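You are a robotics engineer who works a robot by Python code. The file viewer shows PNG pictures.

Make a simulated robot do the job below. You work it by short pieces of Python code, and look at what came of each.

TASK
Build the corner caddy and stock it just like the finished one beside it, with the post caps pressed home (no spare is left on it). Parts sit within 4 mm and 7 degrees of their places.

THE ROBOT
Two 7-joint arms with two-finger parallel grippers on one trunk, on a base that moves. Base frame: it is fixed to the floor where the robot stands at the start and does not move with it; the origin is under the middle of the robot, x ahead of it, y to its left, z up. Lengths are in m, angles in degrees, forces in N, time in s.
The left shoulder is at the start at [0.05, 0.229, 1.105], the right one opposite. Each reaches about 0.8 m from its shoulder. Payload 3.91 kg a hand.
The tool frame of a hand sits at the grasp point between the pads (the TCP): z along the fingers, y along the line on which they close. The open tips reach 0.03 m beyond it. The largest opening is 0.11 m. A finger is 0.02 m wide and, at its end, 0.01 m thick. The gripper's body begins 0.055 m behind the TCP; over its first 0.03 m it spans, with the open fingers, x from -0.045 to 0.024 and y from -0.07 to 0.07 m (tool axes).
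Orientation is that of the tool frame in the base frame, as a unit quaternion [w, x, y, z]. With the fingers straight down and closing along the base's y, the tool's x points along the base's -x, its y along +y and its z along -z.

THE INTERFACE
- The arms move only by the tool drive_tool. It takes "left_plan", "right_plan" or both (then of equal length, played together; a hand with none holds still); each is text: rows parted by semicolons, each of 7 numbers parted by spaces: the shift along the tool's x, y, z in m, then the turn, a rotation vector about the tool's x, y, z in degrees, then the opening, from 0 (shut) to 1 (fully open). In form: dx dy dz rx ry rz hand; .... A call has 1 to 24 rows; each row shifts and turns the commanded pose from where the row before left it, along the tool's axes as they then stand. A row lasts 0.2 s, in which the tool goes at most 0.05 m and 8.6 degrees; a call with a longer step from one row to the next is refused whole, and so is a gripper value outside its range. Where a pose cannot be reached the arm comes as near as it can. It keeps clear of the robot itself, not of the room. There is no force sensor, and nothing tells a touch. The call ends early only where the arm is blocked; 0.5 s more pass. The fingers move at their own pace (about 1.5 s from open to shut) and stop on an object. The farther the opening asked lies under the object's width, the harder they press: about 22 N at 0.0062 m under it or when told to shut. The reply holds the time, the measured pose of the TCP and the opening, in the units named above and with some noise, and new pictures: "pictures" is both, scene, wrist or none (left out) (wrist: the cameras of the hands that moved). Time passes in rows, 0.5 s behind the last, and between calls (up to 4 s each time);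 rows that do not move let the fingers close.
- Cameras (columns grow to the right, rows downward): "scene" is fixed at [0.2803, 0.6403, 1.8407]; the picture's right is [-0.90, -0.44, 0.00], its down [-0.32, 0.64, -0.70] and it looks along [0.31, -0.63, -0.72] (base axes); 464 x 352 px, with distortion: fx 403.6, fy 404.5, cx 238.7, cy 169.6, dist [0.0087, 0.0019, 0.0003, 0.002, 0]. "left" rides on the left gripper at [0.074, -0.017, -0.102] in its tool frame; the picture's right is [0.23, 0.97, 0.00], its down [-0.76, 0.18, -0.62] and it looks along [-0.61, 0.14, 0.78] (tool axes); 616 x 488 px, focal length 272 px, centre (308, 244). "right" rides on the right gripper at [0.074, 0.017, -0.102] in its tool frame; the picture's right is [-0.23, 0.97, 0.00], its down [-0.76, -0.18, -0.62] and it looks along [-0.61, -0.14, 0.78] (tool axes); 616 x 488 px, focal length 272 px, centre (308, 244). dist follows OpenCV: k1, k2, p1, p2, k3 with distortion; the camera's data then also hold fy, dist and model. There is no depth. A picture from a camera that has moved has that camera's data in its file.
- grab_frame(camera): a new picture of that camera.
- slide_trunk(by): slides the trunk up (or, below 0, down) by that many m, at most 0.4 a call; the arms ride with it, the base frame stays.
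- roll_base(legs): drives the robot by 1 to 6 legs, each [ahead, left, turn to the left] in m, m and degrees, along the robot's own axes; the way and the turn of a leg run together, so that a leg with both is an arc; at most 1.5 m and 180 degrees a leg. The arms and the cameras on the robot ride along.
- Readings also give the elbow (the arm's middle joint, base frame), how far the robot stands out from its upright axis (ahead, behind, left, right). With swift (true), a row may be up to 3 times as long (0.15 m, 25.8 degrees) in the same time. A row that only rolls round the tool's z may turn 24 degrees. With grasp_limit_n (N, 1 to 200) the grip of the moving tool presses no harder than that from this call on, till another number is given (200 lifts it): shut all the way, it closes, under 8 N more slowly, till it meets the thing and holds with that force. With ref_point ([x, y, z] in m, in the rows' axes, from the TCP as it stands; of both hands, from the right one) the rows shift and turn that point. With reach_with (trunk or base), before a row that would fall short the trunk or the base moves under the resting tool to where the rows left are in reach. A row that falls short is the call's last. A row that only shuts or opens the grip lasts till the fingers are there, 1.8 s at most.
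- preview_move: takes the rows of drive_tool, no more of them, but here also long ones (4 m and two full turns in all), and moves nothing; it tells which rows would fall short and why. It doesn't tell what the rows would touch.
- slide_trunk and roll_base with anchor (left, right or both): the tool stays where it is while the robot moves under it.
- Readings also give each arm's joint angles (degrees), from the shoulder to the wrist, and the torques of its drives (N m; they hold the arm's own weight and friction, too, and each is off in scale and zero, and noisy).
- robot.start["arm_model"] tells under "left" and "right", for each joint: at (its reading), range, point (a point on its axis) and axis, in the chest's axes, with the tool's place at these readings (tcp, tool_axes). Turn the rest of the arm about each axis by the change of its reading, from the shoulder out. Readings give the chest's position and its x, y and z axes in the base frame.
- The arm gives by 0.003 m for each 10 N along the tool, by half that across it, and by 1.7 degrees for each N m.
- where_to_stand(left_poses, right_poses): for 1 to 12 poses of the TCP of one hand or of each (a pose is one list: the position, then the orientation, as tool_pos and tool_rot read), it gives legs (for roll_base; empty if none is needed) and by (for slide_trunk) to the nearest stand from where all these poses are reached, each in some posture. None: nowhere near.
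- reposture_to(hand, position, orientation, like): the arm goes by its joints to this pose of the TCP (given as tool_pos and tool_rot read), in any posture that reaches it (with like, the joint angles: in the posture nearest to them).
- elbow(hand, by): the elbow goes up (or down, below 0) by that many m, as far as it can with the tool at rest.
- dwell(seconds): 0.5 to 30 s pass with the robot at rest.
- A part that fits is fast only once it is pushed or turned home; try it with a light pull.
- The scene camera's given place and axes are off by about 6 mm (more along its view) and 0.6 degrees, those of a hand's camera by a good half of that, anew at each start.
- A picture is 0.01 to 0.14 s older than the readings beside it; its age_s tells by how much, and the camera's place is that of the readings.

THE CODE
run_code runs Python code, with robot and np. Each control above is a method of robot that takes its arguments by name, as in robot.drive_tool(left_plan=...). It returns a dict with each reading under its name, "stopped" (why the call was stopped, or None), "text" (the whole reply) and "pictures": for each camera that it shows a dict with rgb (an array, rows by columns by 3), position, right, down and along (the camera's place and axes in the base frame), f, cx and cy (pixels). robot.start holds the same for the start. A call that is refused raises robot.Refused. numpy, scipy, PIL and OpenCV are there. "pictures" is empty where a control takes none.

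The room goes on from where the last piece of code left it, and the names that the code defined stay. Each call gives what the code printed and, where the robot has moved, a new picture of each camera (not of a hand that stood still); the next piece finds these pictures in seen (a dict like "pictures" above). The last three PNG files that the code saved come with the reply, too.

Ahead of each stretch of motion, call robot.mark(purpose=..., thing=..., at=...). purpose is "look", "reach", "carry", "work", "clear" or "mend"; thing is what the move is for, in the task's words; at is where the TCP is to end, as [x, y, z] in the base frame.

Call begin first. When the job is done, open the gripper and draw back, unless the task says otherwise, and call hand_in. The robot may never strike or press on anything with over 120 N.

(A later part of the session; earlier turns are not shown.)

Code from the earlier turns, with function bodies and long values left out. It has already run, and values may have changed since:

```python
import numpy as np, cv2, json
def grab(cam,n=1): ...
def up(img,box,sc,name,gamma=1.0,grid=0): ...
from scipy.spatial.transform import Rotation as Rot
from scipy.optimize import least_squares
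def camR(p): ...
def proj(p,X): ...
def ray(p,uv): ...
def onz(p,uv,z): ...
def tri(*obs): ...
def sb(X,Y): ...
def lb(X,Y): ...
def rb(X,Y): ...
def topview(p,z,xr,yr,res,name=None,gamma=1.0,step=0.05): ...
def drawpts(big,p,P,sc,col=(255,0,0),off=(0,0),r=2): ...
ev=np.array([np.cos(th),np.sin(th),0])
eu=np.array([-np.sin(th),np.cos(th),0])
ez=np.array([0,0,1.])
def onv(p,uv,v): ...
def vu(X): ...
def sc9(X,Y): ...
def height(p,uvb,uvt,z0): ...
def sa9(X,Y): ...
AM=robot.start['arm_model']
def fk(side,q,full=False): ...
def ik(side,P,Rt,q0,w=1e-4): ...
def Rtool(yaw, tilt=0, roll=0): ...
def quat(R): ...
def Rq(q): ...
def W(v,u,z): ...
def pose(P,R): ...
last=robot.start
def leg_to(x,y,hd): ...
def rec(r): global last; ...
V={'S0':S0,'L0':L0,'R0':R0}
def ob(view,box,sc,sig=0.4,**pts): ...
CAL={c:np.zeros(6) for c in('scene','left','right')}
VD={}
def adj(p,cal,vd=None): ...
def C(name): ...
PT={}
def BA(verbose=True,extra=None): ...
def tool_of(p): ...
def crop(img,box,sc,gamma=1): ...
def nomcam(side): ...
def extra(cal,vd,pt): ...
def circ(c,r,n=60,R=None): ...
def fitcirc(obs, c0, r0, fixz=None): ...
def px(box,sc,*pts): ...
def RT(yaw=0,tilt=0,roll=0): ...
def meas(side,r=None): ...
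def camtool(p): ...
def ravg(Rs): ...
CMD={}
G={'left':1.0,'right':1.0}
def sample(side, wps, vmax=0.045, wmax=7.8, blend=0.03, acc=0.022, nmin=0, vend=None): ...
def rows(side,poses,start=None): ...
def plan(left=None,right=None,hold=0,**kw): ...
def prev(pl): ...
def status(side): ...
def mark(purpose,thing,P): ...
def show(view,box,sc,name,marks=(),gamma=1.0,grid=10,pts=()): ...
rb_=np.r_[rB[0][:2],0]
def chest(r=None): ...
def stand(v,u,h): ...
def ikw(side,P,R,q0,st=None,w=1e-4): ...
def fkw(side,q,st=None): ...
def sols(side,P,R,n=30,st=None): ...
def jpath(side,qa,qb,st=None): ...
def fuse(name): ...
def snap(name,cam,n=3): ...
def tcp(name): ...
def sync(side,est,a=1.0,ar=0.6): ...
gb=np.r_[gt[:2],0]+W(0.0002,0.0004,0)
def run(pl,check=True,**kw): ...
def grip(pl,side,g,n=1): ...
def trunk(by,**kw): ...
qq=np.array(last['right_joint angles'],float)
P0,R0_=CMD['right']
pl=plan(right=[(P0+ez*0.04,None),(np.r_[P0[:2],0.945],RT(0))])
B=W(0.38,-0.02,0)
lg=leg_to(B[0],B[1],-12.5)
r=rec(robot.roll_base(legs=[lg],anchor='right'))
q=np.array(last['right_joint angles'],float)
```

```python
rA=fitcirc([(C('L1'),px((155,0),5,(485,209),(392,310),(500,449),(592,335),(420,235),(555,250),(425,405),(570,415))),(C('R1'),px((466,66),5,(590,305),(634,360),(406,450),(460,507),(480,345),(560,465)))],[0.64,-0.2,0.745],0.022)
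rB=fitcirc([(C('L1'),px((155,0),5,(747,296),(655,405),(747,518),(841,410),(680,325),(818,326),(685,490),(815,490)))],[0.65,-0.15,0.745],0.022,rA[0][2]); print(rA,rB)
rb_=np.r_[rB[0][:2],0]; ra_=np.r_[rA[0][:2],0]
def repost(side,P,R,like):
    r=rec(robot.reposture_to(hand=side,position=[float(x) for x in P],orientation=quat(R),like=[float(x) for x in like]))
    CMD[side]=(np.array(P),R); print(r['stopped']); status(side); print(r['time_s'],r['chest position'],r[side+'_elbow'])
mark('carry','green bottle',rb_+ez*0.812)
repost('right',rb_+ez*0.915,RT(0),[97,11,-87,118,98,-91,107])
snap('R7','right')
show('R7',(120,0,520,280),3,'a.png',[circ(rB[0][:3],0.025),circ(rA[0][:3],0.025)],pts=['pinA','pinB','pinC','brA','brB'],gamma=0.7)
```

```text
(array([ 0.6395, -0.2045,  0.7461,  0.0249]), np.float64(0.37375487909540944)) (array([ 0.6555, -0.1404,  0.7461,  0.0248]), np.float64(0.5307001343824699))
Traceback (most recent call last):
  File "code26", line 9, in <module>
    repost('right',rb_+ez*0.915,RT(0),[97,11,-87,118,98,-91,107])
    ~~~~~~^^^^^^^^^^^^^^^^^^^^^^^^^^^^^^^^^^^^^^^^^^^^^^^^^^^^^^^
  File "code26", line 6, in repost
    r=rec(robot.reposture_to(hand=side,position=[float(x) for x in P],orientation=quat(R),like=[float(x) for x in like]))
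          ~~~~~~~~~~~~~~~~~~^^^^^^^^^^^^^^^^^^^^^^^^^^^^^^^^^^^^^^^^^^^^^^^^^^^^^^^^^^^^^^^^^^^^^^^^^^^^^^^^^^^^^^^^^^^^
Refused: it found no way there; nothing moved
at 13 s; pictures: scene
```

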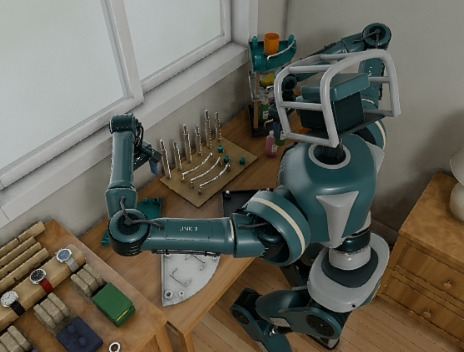

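```python
def pv(side,*wps):
    ps=[(np.array(w[0]),w[1],G[side]) for w in wps]
    return robot.preview_move(**{side+'_plan':'; '.join(rows(side,ps)[0])})['text']
for P,R in((rb_+ez*0.915,RT(0)),(rb_+ez*0.812,RT(0)),(rb_+ez*0.915,RT(40)),(ra_+ez*0.915,RT(0)),(W(0.72,-0.15,0.93),RT(0)),(W(0.62,-0.33,0.93),RT(0))):
    print(vu(P),pv('right',(P,R)))
print(robot.where_to_stand(right_poses=[pose(rb_+ez*0.915,RT(0)),pose(rb_+ez*0.812,RT(0))])['text'])
```

```text
[0.6703 0.0048 0.915 ] right hand would fall short: row 1 (row 1: joint 1, 2 at its end (1 is at the shoulder); short by 0.112 m and 0.0 degrees; another posture of the arm reaches the last pose; with reach_with the robot looks for a place from which the rows are in reach)
[0.6703 0.0048 0.812 ] right hand would fall short: row 1 (row 1: joint 1, 2 at its end (1 is at the shoulder); short by 0.14 m and 0.0 degrees; another posture of the arm reaches the last pose; with reach_with the robot looks for a place from which the rows are in reach)
[0.6703 0.0048 0.915 ] right hand would fall short: row 1 (row 1: joint 1, 2 at its end (1 is at the shoulder); short by 0.112 m and 16.0 degrees; another posture of the arm reaches the last pose; with reach_with the robot looks for a place from which the rows are in reach)
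[ 0.6686 -0.0612  0.915 ] right hand would fall short: row 1 (row 1: joint 1, 2 at its end (1 is at the shoulder); short by 0.047 m and 0.0 degrees; another posture of the arm reaches the last pose; with reach_with the robot looks for a place from which the rows are in reach)
[ 0.72 -0.15  0.93] every row is in reach
[ 0.62 -0.33  0.93] right hand would fall short: row 1 (row 1: joint 4 at its end (1 is at the shoulder); short by 0.024 m and 0.0 degrees; the last pose is in reach with the trunk moved by -0.05 m; with reach_with the robot looks for a place from which the rows are in reach)
legs: []
by: 0.0
at 13 s; pictures: scene
```

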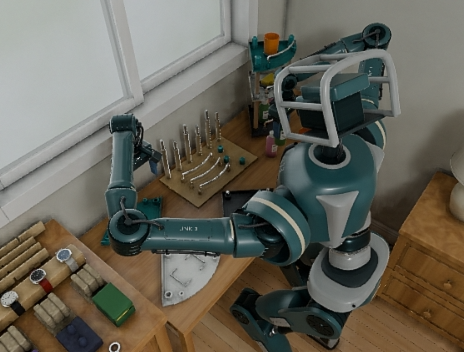

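```python
q=np.array(last['right_joint angles'],float)
done=False
for P in (rb_+ez*0.95,W(0.70,-0.05,0.95),W(0.71,-0.12,0.95),W(0.71,-0.2,0.95)):
    for q1 in (95,80,110):
        qb,e,a=ikw('right',P,RT(0),[q1,25,-q1+8,122,95,-190+q1,95])
        d,s_,tl,Ps=jpath('right',q,qb); print(vu(P),qb.round(0),'dev %.2f sink %.2f tilt %.0f'%(d,s_,tl))
        try:
            repost('right',P,RT(0),qb); done=True; break
        except robot.Refused as ex: print('   ',ex)
    if done: break
if done: snap('R7','right')
```

```text
[0.6703 0.0048 0.95  ] [ 98.  11. -83. 117. 101. -94. 106.] dev 0.06 sink 0.02 tilt 40
    it found no way there; nothing moved
[0.6703 0.0048 0.95  ] [  85.    8.  -72.  117.   93. -108.  108.] dev 0.06 sink 0.04 tilt 35
    it found no way there; nothing moved
[0.6703 0.0048 0.95  ] [111.  12. -94. 117. 109. -81. 103.] dev 0.05 sink 0.00 tilt 46
    it found no way there; nothing moved
[ 0.7  -0.05  0.95] [ 97.  23. -83. 120. 101. -95.  98.] dev 0.06 sink 0.02 tilt 34
    it found no way there; nothing moved
[ 0.7  -0.05  0.95] [  84.   20.  -70.  120.   94. -109.  100.] dev 0.07 sink 0.03 tilt 30
    it found no way there; nothing moved
[ 0.7  -0.05  0.95] [111.  23. -96. 120. 108. -83.  95.] dev 0.05 sink 0.00 tilt 40
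    it found no way there; nothing moved
[ 0.71 -0.12  0.95] [ 97.  37. -82. 126. 102. -97.  90.] dev 0.06 sink 0.02 tilt 28
    it found no way there; nothing moved
[ 0.71 -0.12  0.95] [  82.   34.  -66.  126.   96. -110.   92.] dev 0.07 sink 0.03 tilt 24
    it found no way there; nothing moved
[ 0.71 -0.12  0.95] [112.  37. -98. 126. 108. -85.  87.] dev 0.06 sink 0.01 tilt 33
    it found no way there; nothing moved
[ 0.71 -0.2   0.95] [ 97.  54. -81. 131. 102. -98.  78.] dev 0.07 sink 0.01 tilt 20
    it found no way there; nothing moved
[ 0.71 -0.2   0.95] [  80.   50.  -62.  131.   98. -109.   80.] dev 0.07 sink 0.02 tilt 16
    it found no way there; nothing moved
[ 0.71 -0.2   0.95] [ 114.   54. -100.  131.  106.  -88.   75.] dev 0.07 sink 0.01 tilt 25
    it found no way there; nothing moved
at 13 s; pictures: scene
```

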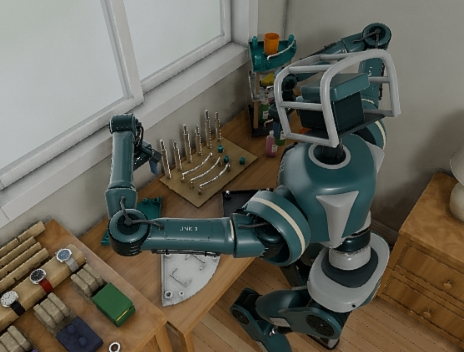

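```python
def ikfix(side,P,R,q0,fix,st=None):
    Pc,Rc=st or chest(); Pl=Rc.T@(P-Pc); Rl=Rc.T@R; rg=np.array(AM[side]['range'])
    def f(q):
        p,r=fk(side,q); return np.r_[(p-Pl)*10,Rot.from_matrix(r@Rl.T).as_rotvec(),[0.05*(q[i]-v) for i,v in fix.items()],1e-5*(q-q0)]
    o=least_squares(f,np.clip(q0,rg[:,0]+.1,rg[:,1]-.1),bounds=(rg[:,0],rg[:,1]),max_nfev=80); return o.x,np.linalg.norm(fk(side,o.x)[0]-Pl)
q=np.array(last['right_joint angles'],float)
for v_ in (0.62,0.66,0.70):
  for u_ in (-0.27,-0.32,-0.36,-0.40,-0.44):
    x,e=ikfix('right',W(v_,u_,0.945),RT(0),q,{1:90}); print(v_,u_,x.round(0),round(e*1000,1))
x=q.copy()
for q1 in (-10,-27,-40,-55,-65):
    x,e=ikfix('right',CMD['right'][0],RT(0),x,{0:q1}); print(x.round(0),round(e*1000,1),vu(fkw('right',x)[2][3]))
```

```text
0.62 -0.27 [-66.  91.  83. 144. 114. -92.  58.] 12.0
0.62 -0.32 [ -66.   90.   85.  144.  109. -101.   56.] 3.3
0.62 -0.36 [ 108.   91.  -90.  142.  105. -108.   52.] 7.0
0.62 -0.4 [ 106.   92.  -90.  136.  102. -114.   45.] 13.0
0.62 -0.44 [  88.   94.  -75.  129.  100. -115.   36.] 22.3
0.66 -0.27 [-66.  92.  82. 144. 106. -86.  57.] 11.8
0.66 -0.32 [-66.  91.  83. 141. 103. -96.  53.] 4.1
0.66 -0.36 [ 106.   90.  -90.  136.  102. -103.   47.] 1.4
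0.66 -0.4 [ 105.   91.  -90.  130.  100. -108.   40.] 6.3
0.66 -0.44 [ 104.   92.  -90.  123.   98. -112.   32.] 10.5
0.7 -0.27 [-66.  93.  80. 141. 100. -80.  54.] 16.3
0.7 -0.32 [-66.  92.  81. 136. 100. -90.  48.] 9.1
0.7 -0.36 [-66.  91.  80. 131. 100. -96.  43.] 4.2
0.7 -0.4 [ -44.   90.   58.  125.   98. -101.   36.] 0.1
0.7 -0.44 [ 104.   91.  -90.  119.   97. -106.   29.] 3.6
[-10. 147.   9. 135. 133. -47.  39.] 3.4 [ 0.499  -0.4132  1.3216]
[-27. 124.  34. 133. 114. -72.  57.] 0.0 [ 0.5291 -0.4989  1.2215]
[-40. 116.  49. 133. 109. -81.  61.] 0.0 [ 0.5391 -0.5181  1.1751]
[-55. 112.  67. 133. 106. -88.  63.] 0.0 [ 0.5474 -0.5265  1.1389]
[-65. 111.  78. 133. 104. -92.  64.] 0.0 [ 0.5522 -0.5288  1.1191]
at 13 s; pictures: none, as the robot has not moved
```

```python
q=np.array(last['right_joint angles'],float)
done=False
for P in (W(0.72,-0.22,1.0),W(0.70,-0.267,0.945),W(0.70,-0.3,0.90),W(0.68,-0.33,1.0)):
    for q1 in (60,90):
        qb,e=ikfix('right',P,RT(0),np.array([q1,66,-q1+8,132,95,-100,66.]),{0:q1})
        d,s_,tl,Ps=jpath('right',q,qb); print(vu(P),qb.round(0),round(e*1000,1),'dev %.2f sink %.2f tilt %.0f'%(d,s_,tl))
        if e>0.002 or P[2]<0.92: continue
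        try:
            repost('right',P,RT(0),qb); done=True; break
        except robot.Refused as ex: print('   ',ex)
    if done: break
if done: snap('R7','right')
```

```text
[ 0.72 -0.22  1.  ] [  61.   51.  -30.  130.   99. -115.   73.] 9.1 dev 0.07 sink 0.00 tilt 18
[ 0.72 -0.22  1.  ] [  90.   53.  -64.  126.  106. -111.   76.] 0.0 dev 0.08 sink 0.00 tilt 18
    it found no way there; nothing moved
[ 0.7   -0.267  0.945] [  60.   61.  -40.  134.   96. -115.   68.] 0.6 dev 0.08 sink 0.01 tilt 8
    it found no way there; nothing moved
[ 0.7   -0.267  0.945] [  90.   68.  -75.  134.  101. -101.   66.] 0.0 dev 0.08 sink 0.01 tilt 12
    it found no way there; nothing moved
[ 0.7 -0.3  0.9] [  60.   73.  -52.  134.   90. -102.   58.] 0.0 dev 0.07 sink 0.00 tilt 5
[ 0.7 -0.3  0.9] [ 90.  76. -85. 134.  94. -94.  58.] 0.0 dev 0.07 sink 0.00 tilt 9
[ 0.68 -0.33  1.  ] [  60.   76.  -29.  132.  107. -115.   56.] 2.0 dev 0.03 sink 0.00 tilt 6
    it found no way there; nothing moved
[ 0.68 -0.33  1.  ] [  90.   79.  -62.  131.  109. -111.   55.] 0.0 dev 0.04 sink 0.00 tilt 8
    it found no way there; nothing moved
at 13 s; pictures: scene
```

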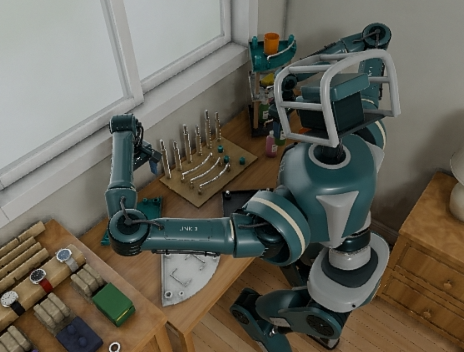

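```python
q=np.array(last['right_joint angles'],float)
done=False
for P in (W(0.68,-0.36,0.96),W(0.70,-0.385,0.96)):
    for q1 in (20,0,40):
        qb,e=ikfix('right',P,RT(0),np.array([q1,80,-q1+20,130,100,-108,48.]),{0:q1})
        d,s_,tl,Ps=jpath('right',q,qb); print(vu(P),qb.round(0),round(e*1000,1),'dev %.2f sink %.2f tilt %.0f'%(d,s_,tl))
        if e>0.001 or qb[1]>89: continue
        try:
            repost('right',P,RT(0),qb); done=True; break
        except robot.Refused as ex: print('   ',ex)
    if done: break
if done: snap('R7','right')
```

```text
[ 0.68 -0.36  0.96] [  20.   87.   -0.  133.  102. -104.   45.] 2.4 dev 0.01 sink 0.00 tilt 3
[ 0.68 -0.36  0.96] [ -0.  98.  15. 132. 106. -95.  44.] 0.0 dev 0.01 sink 0.00 tilt 1
[ 0.68 -0.36  0.96] [  40.   83.  -19.  132.  101. -109.   47.] 0.0 dev 0.01 sink 0.00 tilt 3
None
right vuz [ 0.6791 -0.3611  0.9602] err mm [-0.9 -1.1  0.2] deg [ 0.01 -0.11 -0.02] w 0.0443 q [39.8, 82.8, -18.0, 132.1, 100.8, -110.0, 47.8] tq [5.38, 6.94, 5.91, -0.66, 0.0, -0.01, 0.08]
15.8 [0.3684, -0.1005, 1.0678] [0.3446, -0.6434, 1.0437]
at 16 s; pictures: scene, right
```

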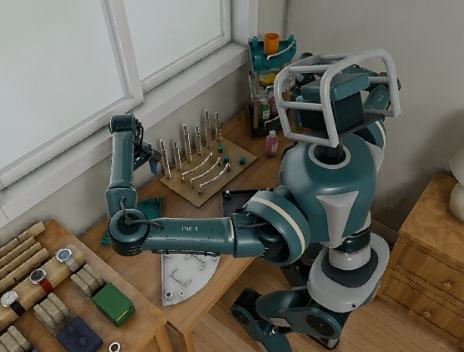

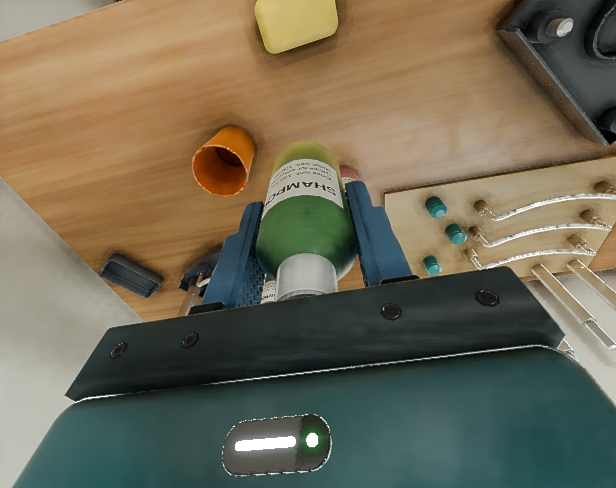

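```python
sync('right',V['R7']['tool'],0.5)
pl=plan(right=[(rb_+ez*0.89-eu*0.01,RT(0)),(rb_+ez*0.838,None)],blend=0.04)
mark('carry','green bottle',rb_+ez*0.812)
r=run(pl)
snap('R8','right')
Pt,Rt=V['R8']['tool']
show('R8',(120,0,520,280),3,'a.png',[circ(rB[0][:3],0.025),circ(rA[0][:3],0.025),(circ(Pt-ez*0.0745,0.0225),(255,255,0))],pts=['pinA','pinB','pinC','brA','brB'],gamma=0.7)
```

```text
{"right joints allow a turn about the tool's z of": [70.0, -280.0]}
right vuz [0.6684 0.005  0.8383] err mm [-1.9  0.2  0.3] deg [0.1  0.13 0.44] w 0.0443 q [77.1, 11.4, -88.3, 117.8, 78.5, -95.0, 105.5] tq [11.0, -0.63, 7.24, 1.76, 0.16, 0.18, 0.01]
t 18.4 chest [0.3686, -0.1001, 1.0723]
at 18 s; pictures: scene, right, a.png
```

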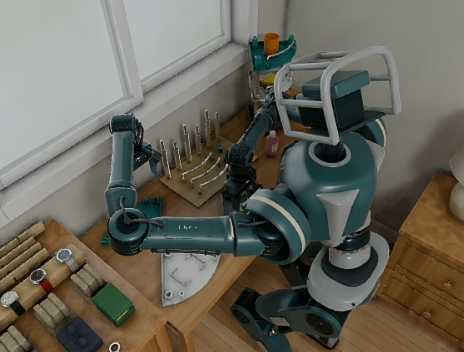

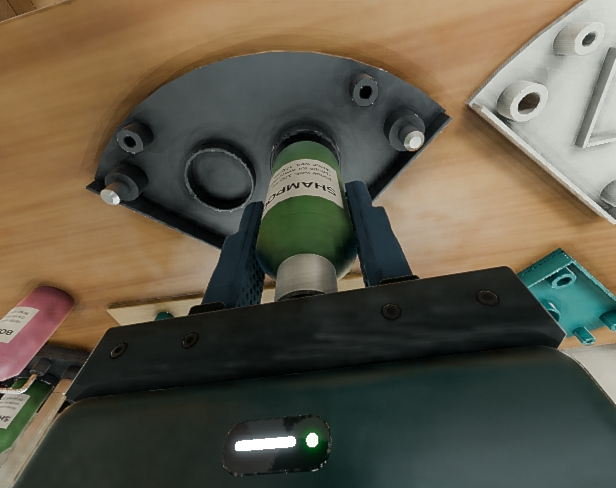

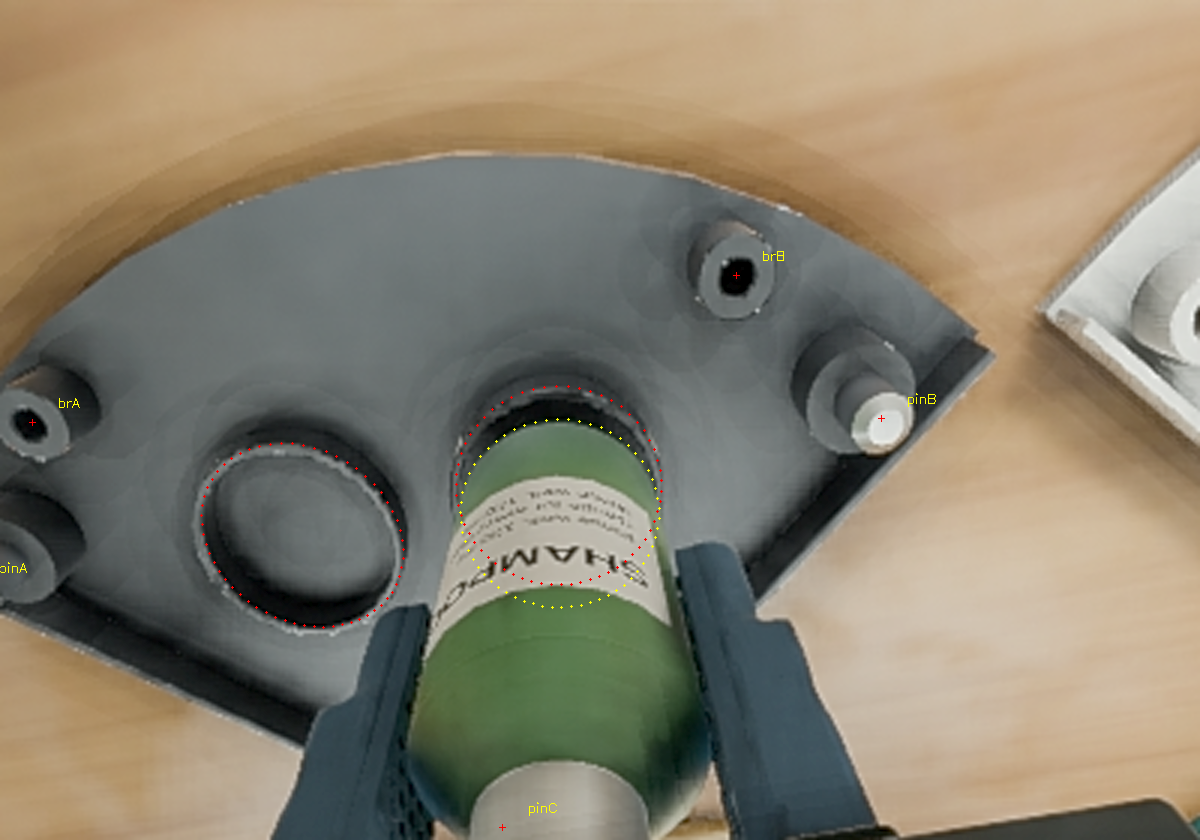

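```python
up(V['R8']['rgb'],(85,110,265,225),7,'a.png',0.55,10)
up(V['R8']['rgb'],(260,60,460,200),6,'b.png',0.55,10)
up(V['R8']['rgb'],(460,0,616,225),5,'c.png',1.6,10)
```

```text
at 18 s; pictures: a.png, b.png, c.png
```

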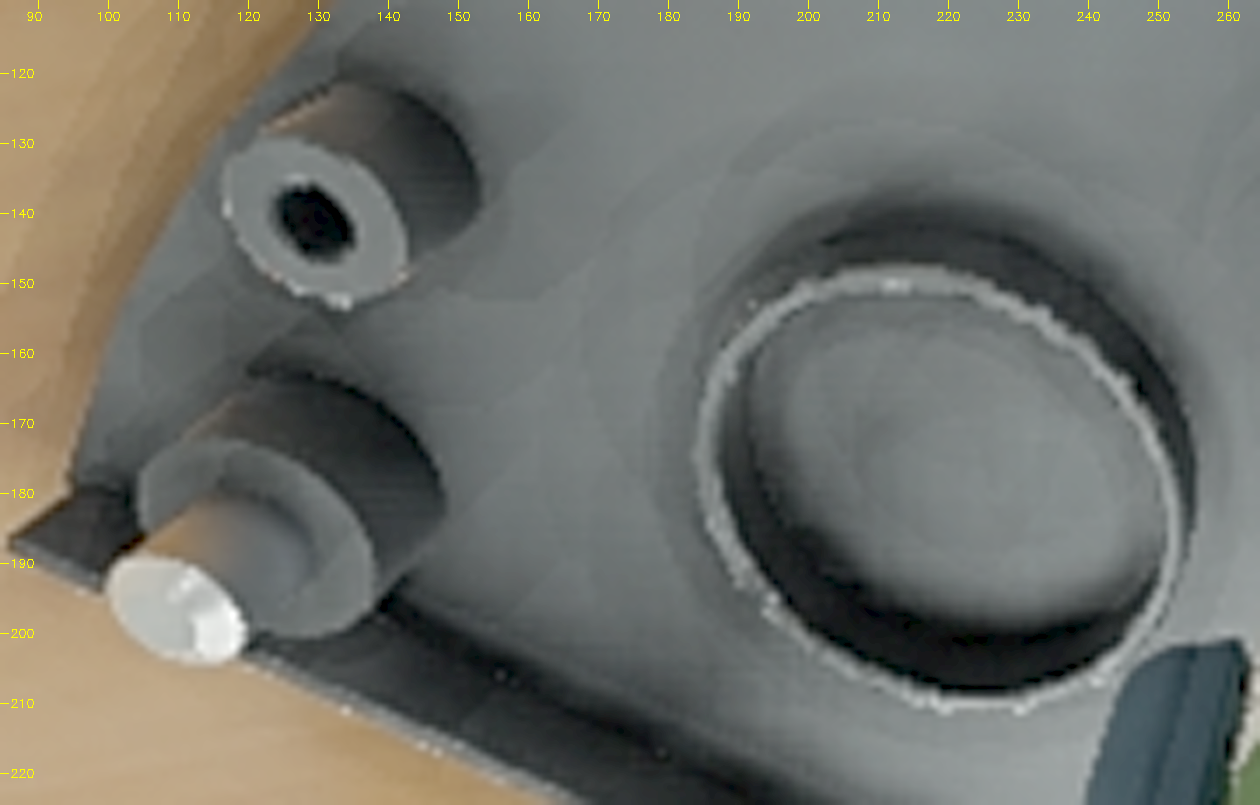

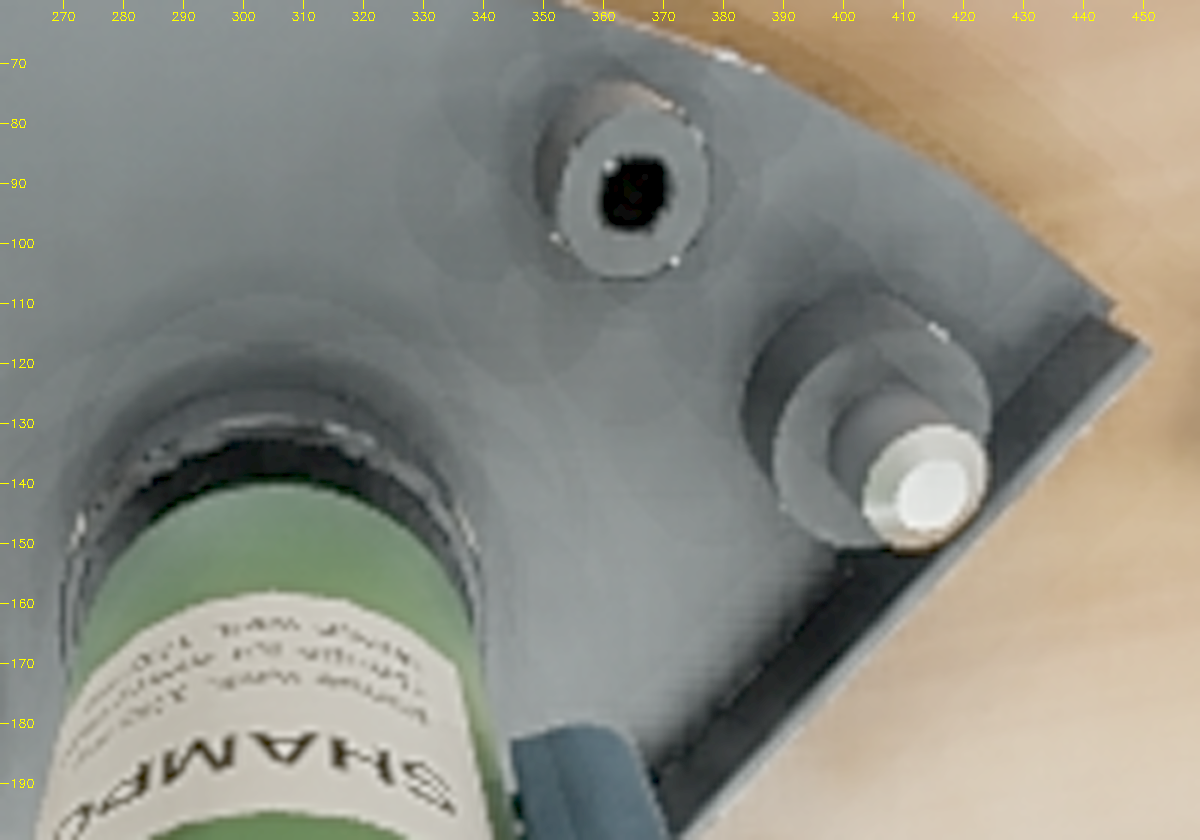

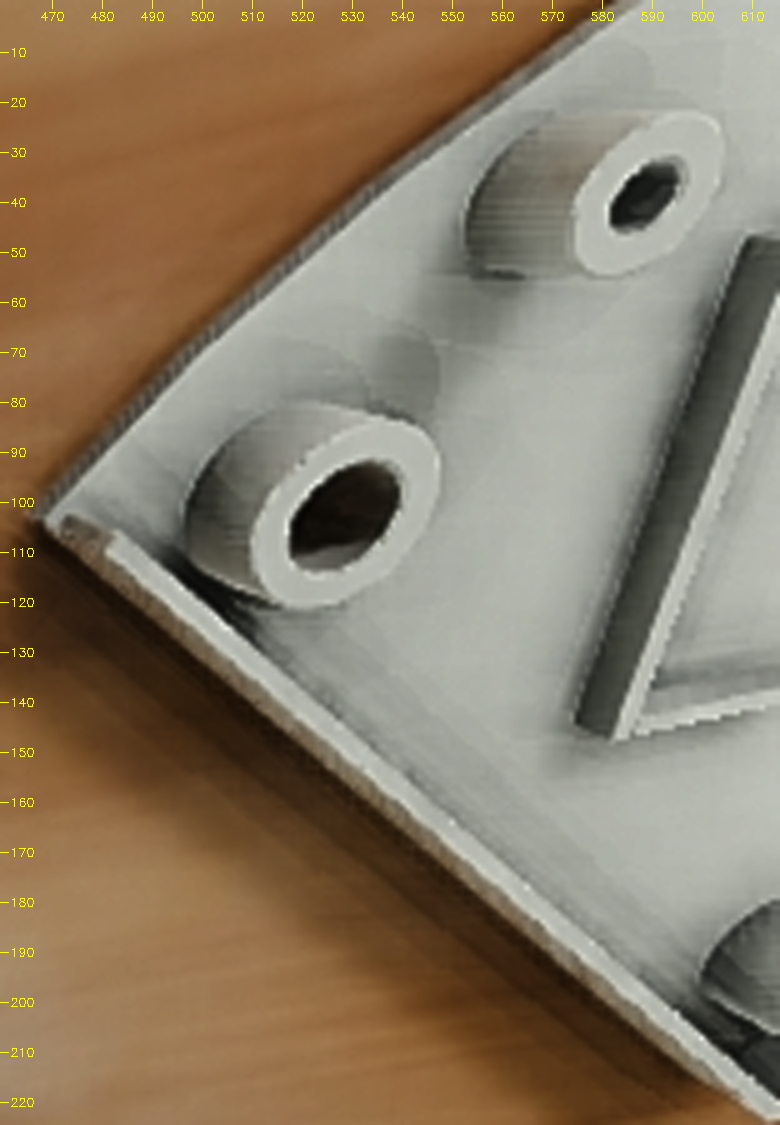

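```python
ob('R8',(85,110),7,0.3,brA=(315,222),pinA=(176,611))
ob('R8',(260,60),6,0.3,brB=(635,193),pinB=(927,488))
ob('R8',(460,0),5,0.4,wA=(345,515),wrA=(647,194))
BA(False,extra=extra)
print(CAL,VD['R8'][:3]*1000); print({n:PT[n] for n in('pinA','pinB','pinC','brA','brB','wA','wrA')})
p=C('R8')
A7=lambda *a:px((85,110),7,*a); B6=lambda *a:px((260,60),6,*a); C5=lambda *a:px((460,0),5,*a)
def fitrz(p,uvs,cxy,z0,r0,fixr=None):
    f=lambda x:[np.linalg.norm(onz(p,uv,x[0])[:2]-cxy[:2])-(fixr or x[1]) for uv in uvs]
    o=least_squares(f,[z0,r0],x_scale=.001); return o.x,np.std(o.fun)*1000
print('pin full',fitrz(p,B6((863,505),(930,423),(987,470),(915,551),(880,448),(968,522)),PT['pinB'],0.768,0.006))
print('pin top',fitrz(p,B6((897,503),(935,459),(968,487),(928,532)),PT['pinB'],0.77,0.004))
bz=fitrz(p,B6((773,460),(890,330),(990,405),(830,544),(805,375),(950,345)),PT['pinB'],0.753,0.012); print('boss top',bz)
print('boss top A',fitrz(p,A7((139,495),(215,441),(310,475),(373,570),(310,637)),PT['pinA'],0.753,0.012))
print('boss foot',fitrz(p,A7((300,374),(380,400),(430,455),(445,505)),PT['pinA'],0.738,0.012,bz[0][1]))
print('rail hole',fitrz(p,B6((599,197),(638,157),(671,188),(630,231)),PT['brB'],0.753,0.004),fitrz(p,B6((555,200),(640,109),(710,180),(625,277)),PT['brB'],0.753,0.009))
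print('white hole',fitrz(p,C5((289,542),(375,461),(402,490),(322,571),(322,485),(372,545)),PT['wA'],0.737,0.007))
wb=fitrz(p,C5((251,550),(395,419),(440,465),(305,607),(300,465),(395,560)),PT['wA'],0.737,0.012);print('white boss',wb)
print('white foot',fitrz(p,C5((186,540),(205,475),(260,420),(215,585)),PT['wA'],0.723,0.012,wb[0][1]))
rAi=fitcirc([(p,A7((717,450),(760,340),(900,294),(1050,335),(1165,510),(1120,645),(990,694),(860,660),(750,570)))],[0.64,-0.2,0.746],0.024,0.7461);print('ringA inner',rAi)
print('ringA floor',fitrz(p,A7((800,520),(900,595),(1020,625),(1120,600)),rAi[0],0.737,0.024,rAi[0][3]))
rBm=fitcirc([(p,B6((66,610),(82,520),(160,452),(275,420),(370,440),(440,495),(478,590)))],[0.65,-0.14,0.746],0.025,0.7461);print('ringB mid',rBm)
zb=tcp('R8')[0][2]-0.0745
bb=fitcirc([(p,B6((80,640),(110,575),(180,510),(275,483),(370,505),(430,555),(468,620)))],[0.65,-0.14,zb],0.022,zb);print('bottle',bb,tcp('R8')[0], CMD['right'][0])
```

```text
{'scene': array([ 0.001 , -0.0017, -0.0013, -0.0053, -0.0037, -0.0112]), 'left': array([ 0.0001,  0.0025,  0.0043, -0.0008, -0.0046,  0.0002]), 'right': array([ 0.    , -0.0028, -0.0001,  0.0018, -0.0055, -0.0004])} [-0.2596 -0.0012 -0.5407]
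{'pinA': array([ 0.6099, -0.2703,  0.7685]), 'pinB': array([ 0.6616, -0.07  ,  0.7686]), 'pinC': array([ 0.7326, -0.1953,  0.7686]), 'brA': array([ 0.5883, -0.2383,  0.7536]), 'brB': array([ 0.6268, -0.0874,  0.7536]), 'wA': array([0.6833, 0.0116, 0.7371]), 'wrA': array([0.6597, 0.0424, 0.7378])}
pin full (array([0.7682, 0.0064]), np.float64(0.22707523744774075))
pin top (array([0.7708, 0.0036]), np.float64(0.15331202683289438))
boss top (array([0.7527, 0.0116]), np.float64(0.3408134392808612))
boss top A (array([0.7534, 0.0114]), np.float64(0.15700195725861044))
boss foot (array([0.7365, 0.012 ]), np.float64(0.12650858395057915))
rail hole (array([0.7538, 0.0034]), np.float64(0.15441192222740363)) (array([0.7532, 0.0076]), np.float64(0.2515067890308142))
white hole (array([0.7374, 0.0066]), np.float64(0.24596183824989587))
white boss (array([0.7372, 0.0112]), np.float64(0.2636345935463898))
white foot (array([0.7215, 0.012 ]), np.float64(0.7442872308252423))
ringA inner (array([ 0.6398, -0.2059,  0.7461,  0.0238]), np.float64(0.30273386225499926))
ringA floor (array([0.7303, 0.024 ]), np.float64(0.5400785439922993))
ringB mid (array([ 0.6557, -0.1413,  0.7461,  0.0255]), np.float64(0.3724284592378965))
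bottle (array([ 0.6551, -0.1404,  0.7631,  0.0225]), np.float64(0.16161287225654938)) [ 0.6546 -0.1399  0.8376] [ 0.6555 -0.1404  0.838 ]
at 18 s; pictures: none, as the robot has not moved
```

```python
sync('right',tcp('R8'),1.0,0.8)
P0,R0_=CMD['right']
tg=np.r_[P0[:2]+np.array([0.0006,-0.0006]),0.8105]
pl=plan(right=[(np.r_[tg[:2],0.828],None),(tg,None)],vmax=0.01,acc=0.008)
r=run(pl)
snap('R9','right')
show('R9',(120,0,520,280),3,'a.png',[circ(rBm[0][:3],0.0255)],pts=['pinA','pinB','brA','brB'],gamma=0.7)
print(vu(V['R9']['tool'][0]-CMD['right'][0])*1000)
```

```text
{"right joints allow a turn about the tool's z of": [70.0, -280.0]}
right vuz [0.6719 0.0056 0.813 ] err mm [1.9 0.9 2.5] deg [0.15 0.05 0.14] w 0.0443 q [74.7, 11.8, -90.9, 116.7, 74.9, -92.8, 104.3] tq [9.74, 0.27, 5.12, 1.5, -0.12, 0.02, 0.07]
t 19.5 chest [0.3682, -0.1, 1.0725]
[ 1.2621 -0.0945  3.0094]
at 20 s; pictures: scene, right, a.png
```

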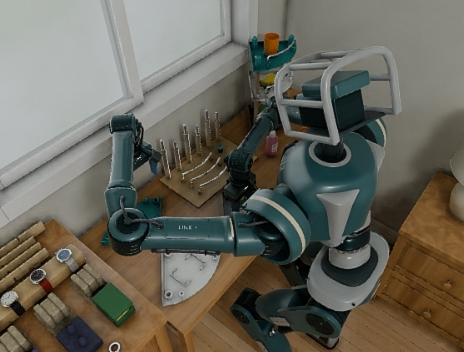

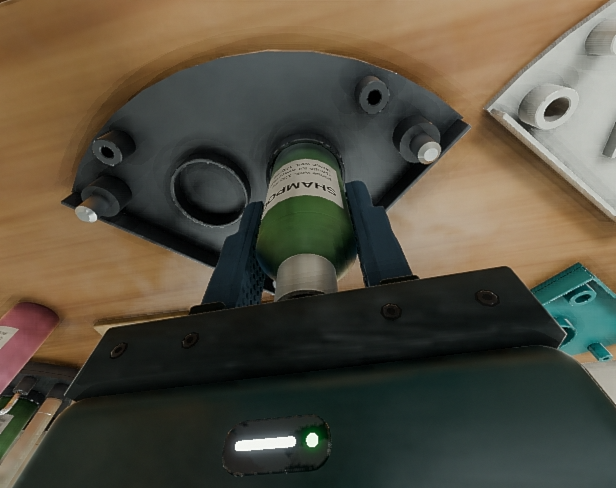

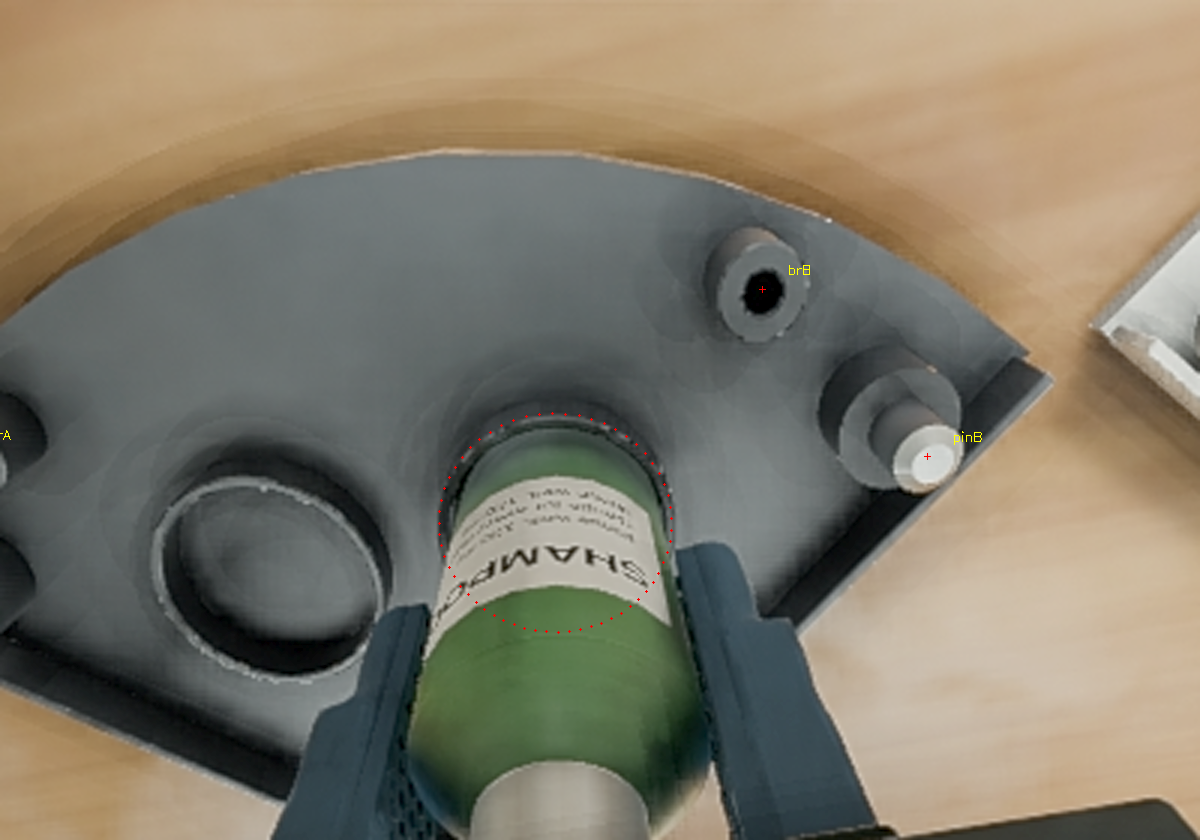

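```python
print('cap bottom',fitrz(C('R3'),px((150,40),3,(485,487),(440,500),(530,500)),gb,0.81,0.012,0.0118), 'cap top',fitrz(C('R3'),px((150,40),3,(488,669),(412,610),(565,610),(488,556)),gb,0.83,0.012))
pk=np.array([0.689,-0.4955,0])
P0,R0_=CMD['right']
G['right']=0.52
pl=plan(right=[(np.r_[P0[:2],0.905],None,0.52),(pk+ez*0.905,RT(0),0.42)],blend=0.025)
pl['right']=[(P0,R0_,0.52)]+pl['right']
mark('reach','pink bottle',pk+ez*0.844)
r=run(pl)
snap('R10','right')
show('R10',(230,70,390,230),6,'a.png',[circ(pk+ez*0.831,0.0118),circ(pk+ez*0.718,0.0225)])
```

```text
cap bottom (array([0.8132, 0.012 ]), np.float64(0.13656442957807008)) cap top (array([0.8323, 0.0116]), np.float64(0.4669434342223461))
{"right joints allow a turn about the tool's z of": [120.0, -210.0]}
right vuz [ 0.7799 -0.3358  0.9064] err mm [-0.1 -1.1  1.4] deg [-0.   -0.   -0.47] w 0.0473 q [80.8, 70.2, -74.5, 115.5, 90.2, -97.5, 45.5] tq [9.1, 0.95, 6.44, 0.65, 0.0, 0.0, 0.09]
t 22.9 chest [0.3678, -0.101, 1.0721]
at 23 s; pictures: scene, right, a.png
```

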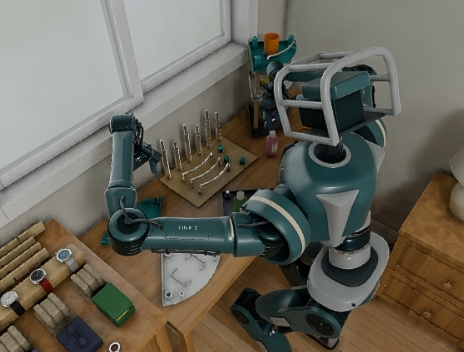

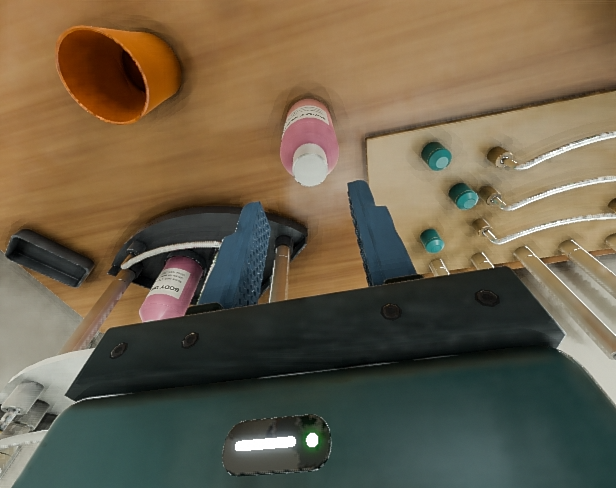

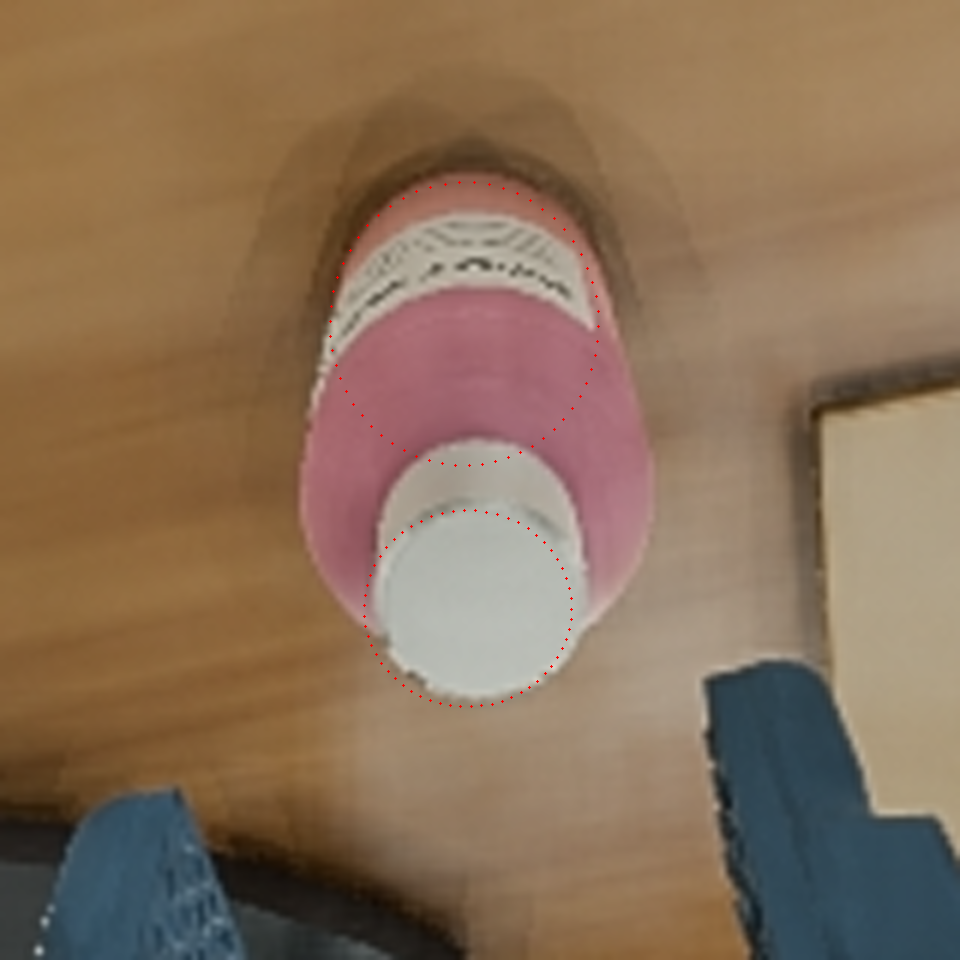

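```python
up(V['R10']['rgb'],(95,195,315,330),6,'a.png',0.7,10)
up(V['R8']['rgb'],(0,270,110,450),6,'b.png',0.7,10)
up(V['R5']['rgb'],(105,235,235,330),8,'c.png',0.7,10)
```

```text
at 23 s; pictures: a.png, b.png, c.png
```

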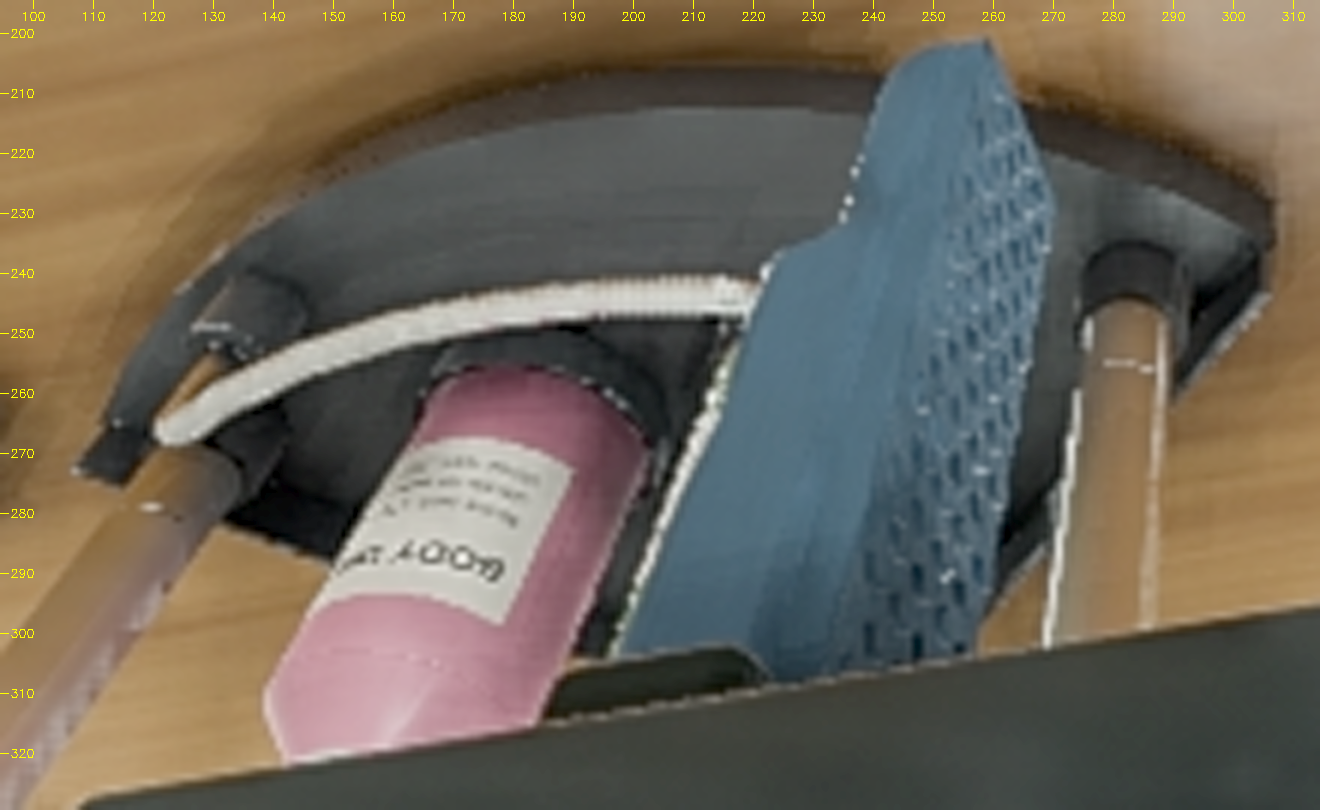

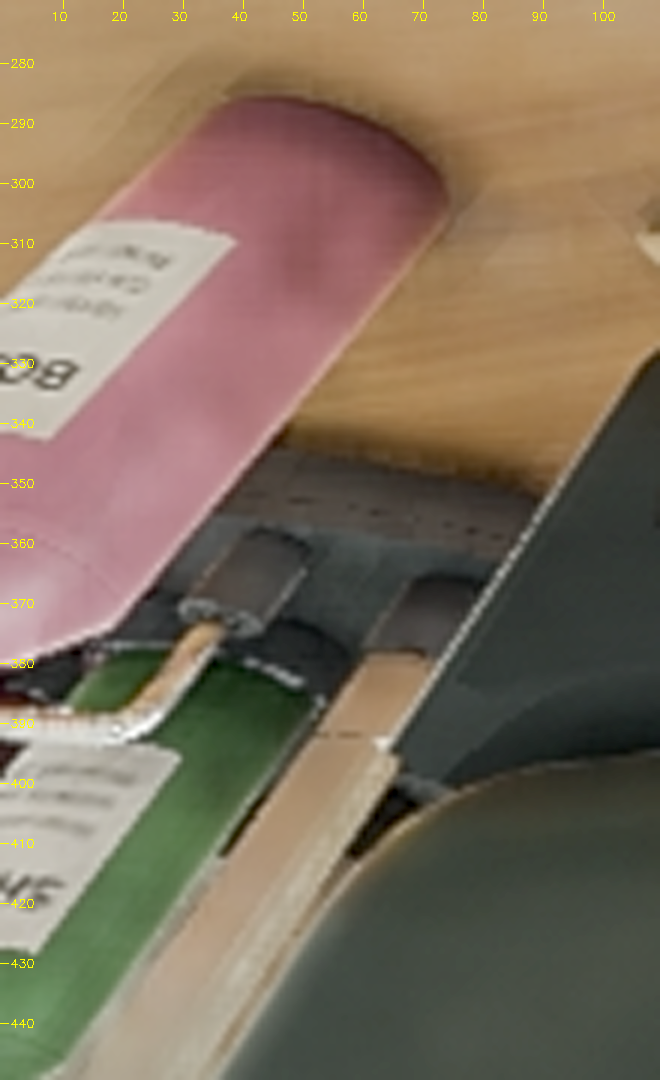

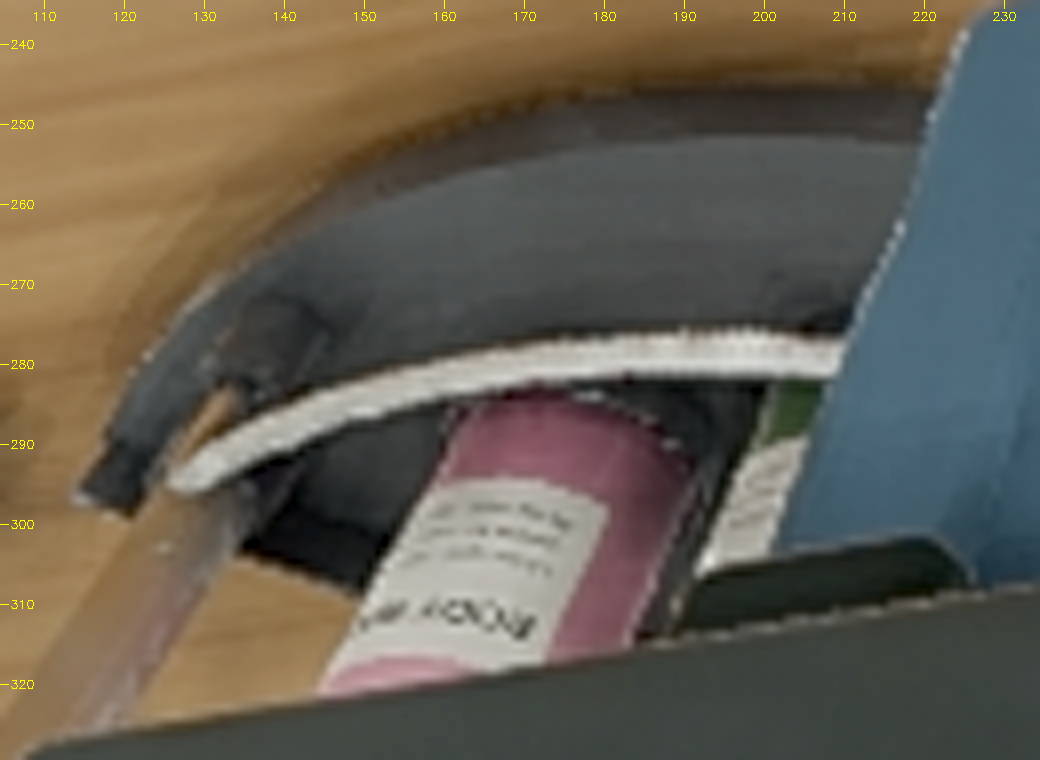

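```python
def oncyl(p,uv,c,r):
    d=ray(p,uv); o=p['position'][:2]-c[:2]; a=d[:2]@d[:2]; b=o@d[:2]; t=(-b-np.sqrt(max(0,b*b-a*(o@o-r*r))))/a
    X=p['position']+t*d; e=X-np.r_[c[:2],0]; return round(float(np.degrees(np.arctan2(e@eu,-e@ev))),1),round(float(X[2]),4)
def fitc(p,uvs,z,r,c0):
    o=least_squares(lambda x:[np.linalg.norm(onz(p,uv,z)[:2]-x)-r for uv in uvs],c0[:2],x_scale=.001); return np.r_[o.x,z],np.std(o.fun)*1000
p=C('R10')
mp=fitc(p,px((95,195),6,(422,392),(450,372),(520,362),(590,380),(640,425)),0.7461,0.0245,W(0.93,-0.53,0)); print(vu(mp[0]),mp[1])
print('model pink label edge',oncyl(p,px((95,195),6,(575,468))[0],mp[0],0.0225),oncyl(C('R5'),px((105,235),8,(607,512))[0],mp[0],0.0225))
pk1=fitc(p,px((230,70),6,(378,590),(587,595),(480,697),(480,500),(410,668),(558,668)),0.8305,0.0118,pk); print(pk1)
pk=np.r_[pk1[0][:2],0]
print('loose pink label edge',oncyl(p,px((230,70),6,(592,328))[0],pk,0.0225),oncyl(C('R8'),px((0,270),6,(237,241))[0],pk,0.0225))
print('green',oncyl(C('R3'),px((150,40),3,(573,394))[0],gb,0.0225))
print('model corners',vu(onz(p,px((95,195),6,(72,470))[0],0.7495)),vu(onz(p,px((95,195),6,(1270,296))[0],0.7495)))
sync('right',V['R10']['tool'],0.8,0.8)
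```

```text
[ 0.9095 -0.5328  0.7461] 0.46884942114399347
model pink label edge (69.5, 0.7665) (68.2, 0.7695)
(array([ 0.6889, -0.4935,  0.8305]), np.float64(0.1034505370023041))
loose pink label edge (53.8, 0.784) (51.6, 0.7492)
green (64.4, 0.7824)
model corners [ 0.8901 -0.6328  0.7495] [ 0.9046 -0.3656  0.7495]
at 23 s; pictures: none, as the robot has not moved
```

```python
mark('reach','pink bottle',pk+ez*0.845)
pl=grip(plan(right=[(pk+ez*0.87,RT(0),0.34),(pk+ez*0.845,None,0.34)],vmax=0.03),'right',0.12)
r=run(pl)
snap('R11','right'); zg=V['R11']['tool'][0][2]; print('grip z',zg)
if 0.019<last['right_gripper_width']<0.027:
    ra_=np.array([0.6397,-0.2053,0]); dz=zg-0.718
    mark('carry','pink bottle',ra_+ez*(0.738+dz))
    pl=plan(right=[(pk+ez*0.925,None),(ra_+ez*0.925,RT(-15)),(ra_+ez*(0.760+dz),None)],blend=0.03,vmax=0.04)
    r=run(pl); snap('R12','right')
    Pt,Rt=V['R12']['tool']
    show('R12',(180,20,460,220),4.5,'a.png',[circ(ra_+ez*0.7461,0.025),(circ(Pt-ez*dz,0.0225),(255,255,0))],pts=['pinA','pinB','pinC','brA','brB'],gamma=0.6)
```

```text
{"right joints allow a turn about the tool's z of": [120.0, -210.0]}
right vuz [ 0.7783 -0.3307  0.846 ] err mm [-1.  2.  1.] deg [ 0.13 -0.1  -0.02] w 0.0242 q [73.7, 69.9, -77.7, 115.9, 83.7, -89.5, 45.5] tq [7.04, 2.51, 4.8, 0.48, -0.07, -0.01, 0.03]
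t 24.7 chest [0.3676, -0.1006, 1.0721]
grip z 0.8468736795152938
{"right joints allow a turn about the tool's z of": [50.0, -290.0]}
right vuz [ 0.6688 -0.0611  0.8878] err mm [-0.2  0.9 -1.1] deg [ 0.11 -0.    0.09] w 0.023 q [82.7, 24.1, -82.8, 128.6, 87.3, -97.3, 118.9] tq [11.04, 0.49, 6.53, 0.87, 0.08, 0.1, 0.03]
t 27.5 chest [0.3689, -0.1016, 1.0738]
at 28 s; pictures: scene, right, a.png
```

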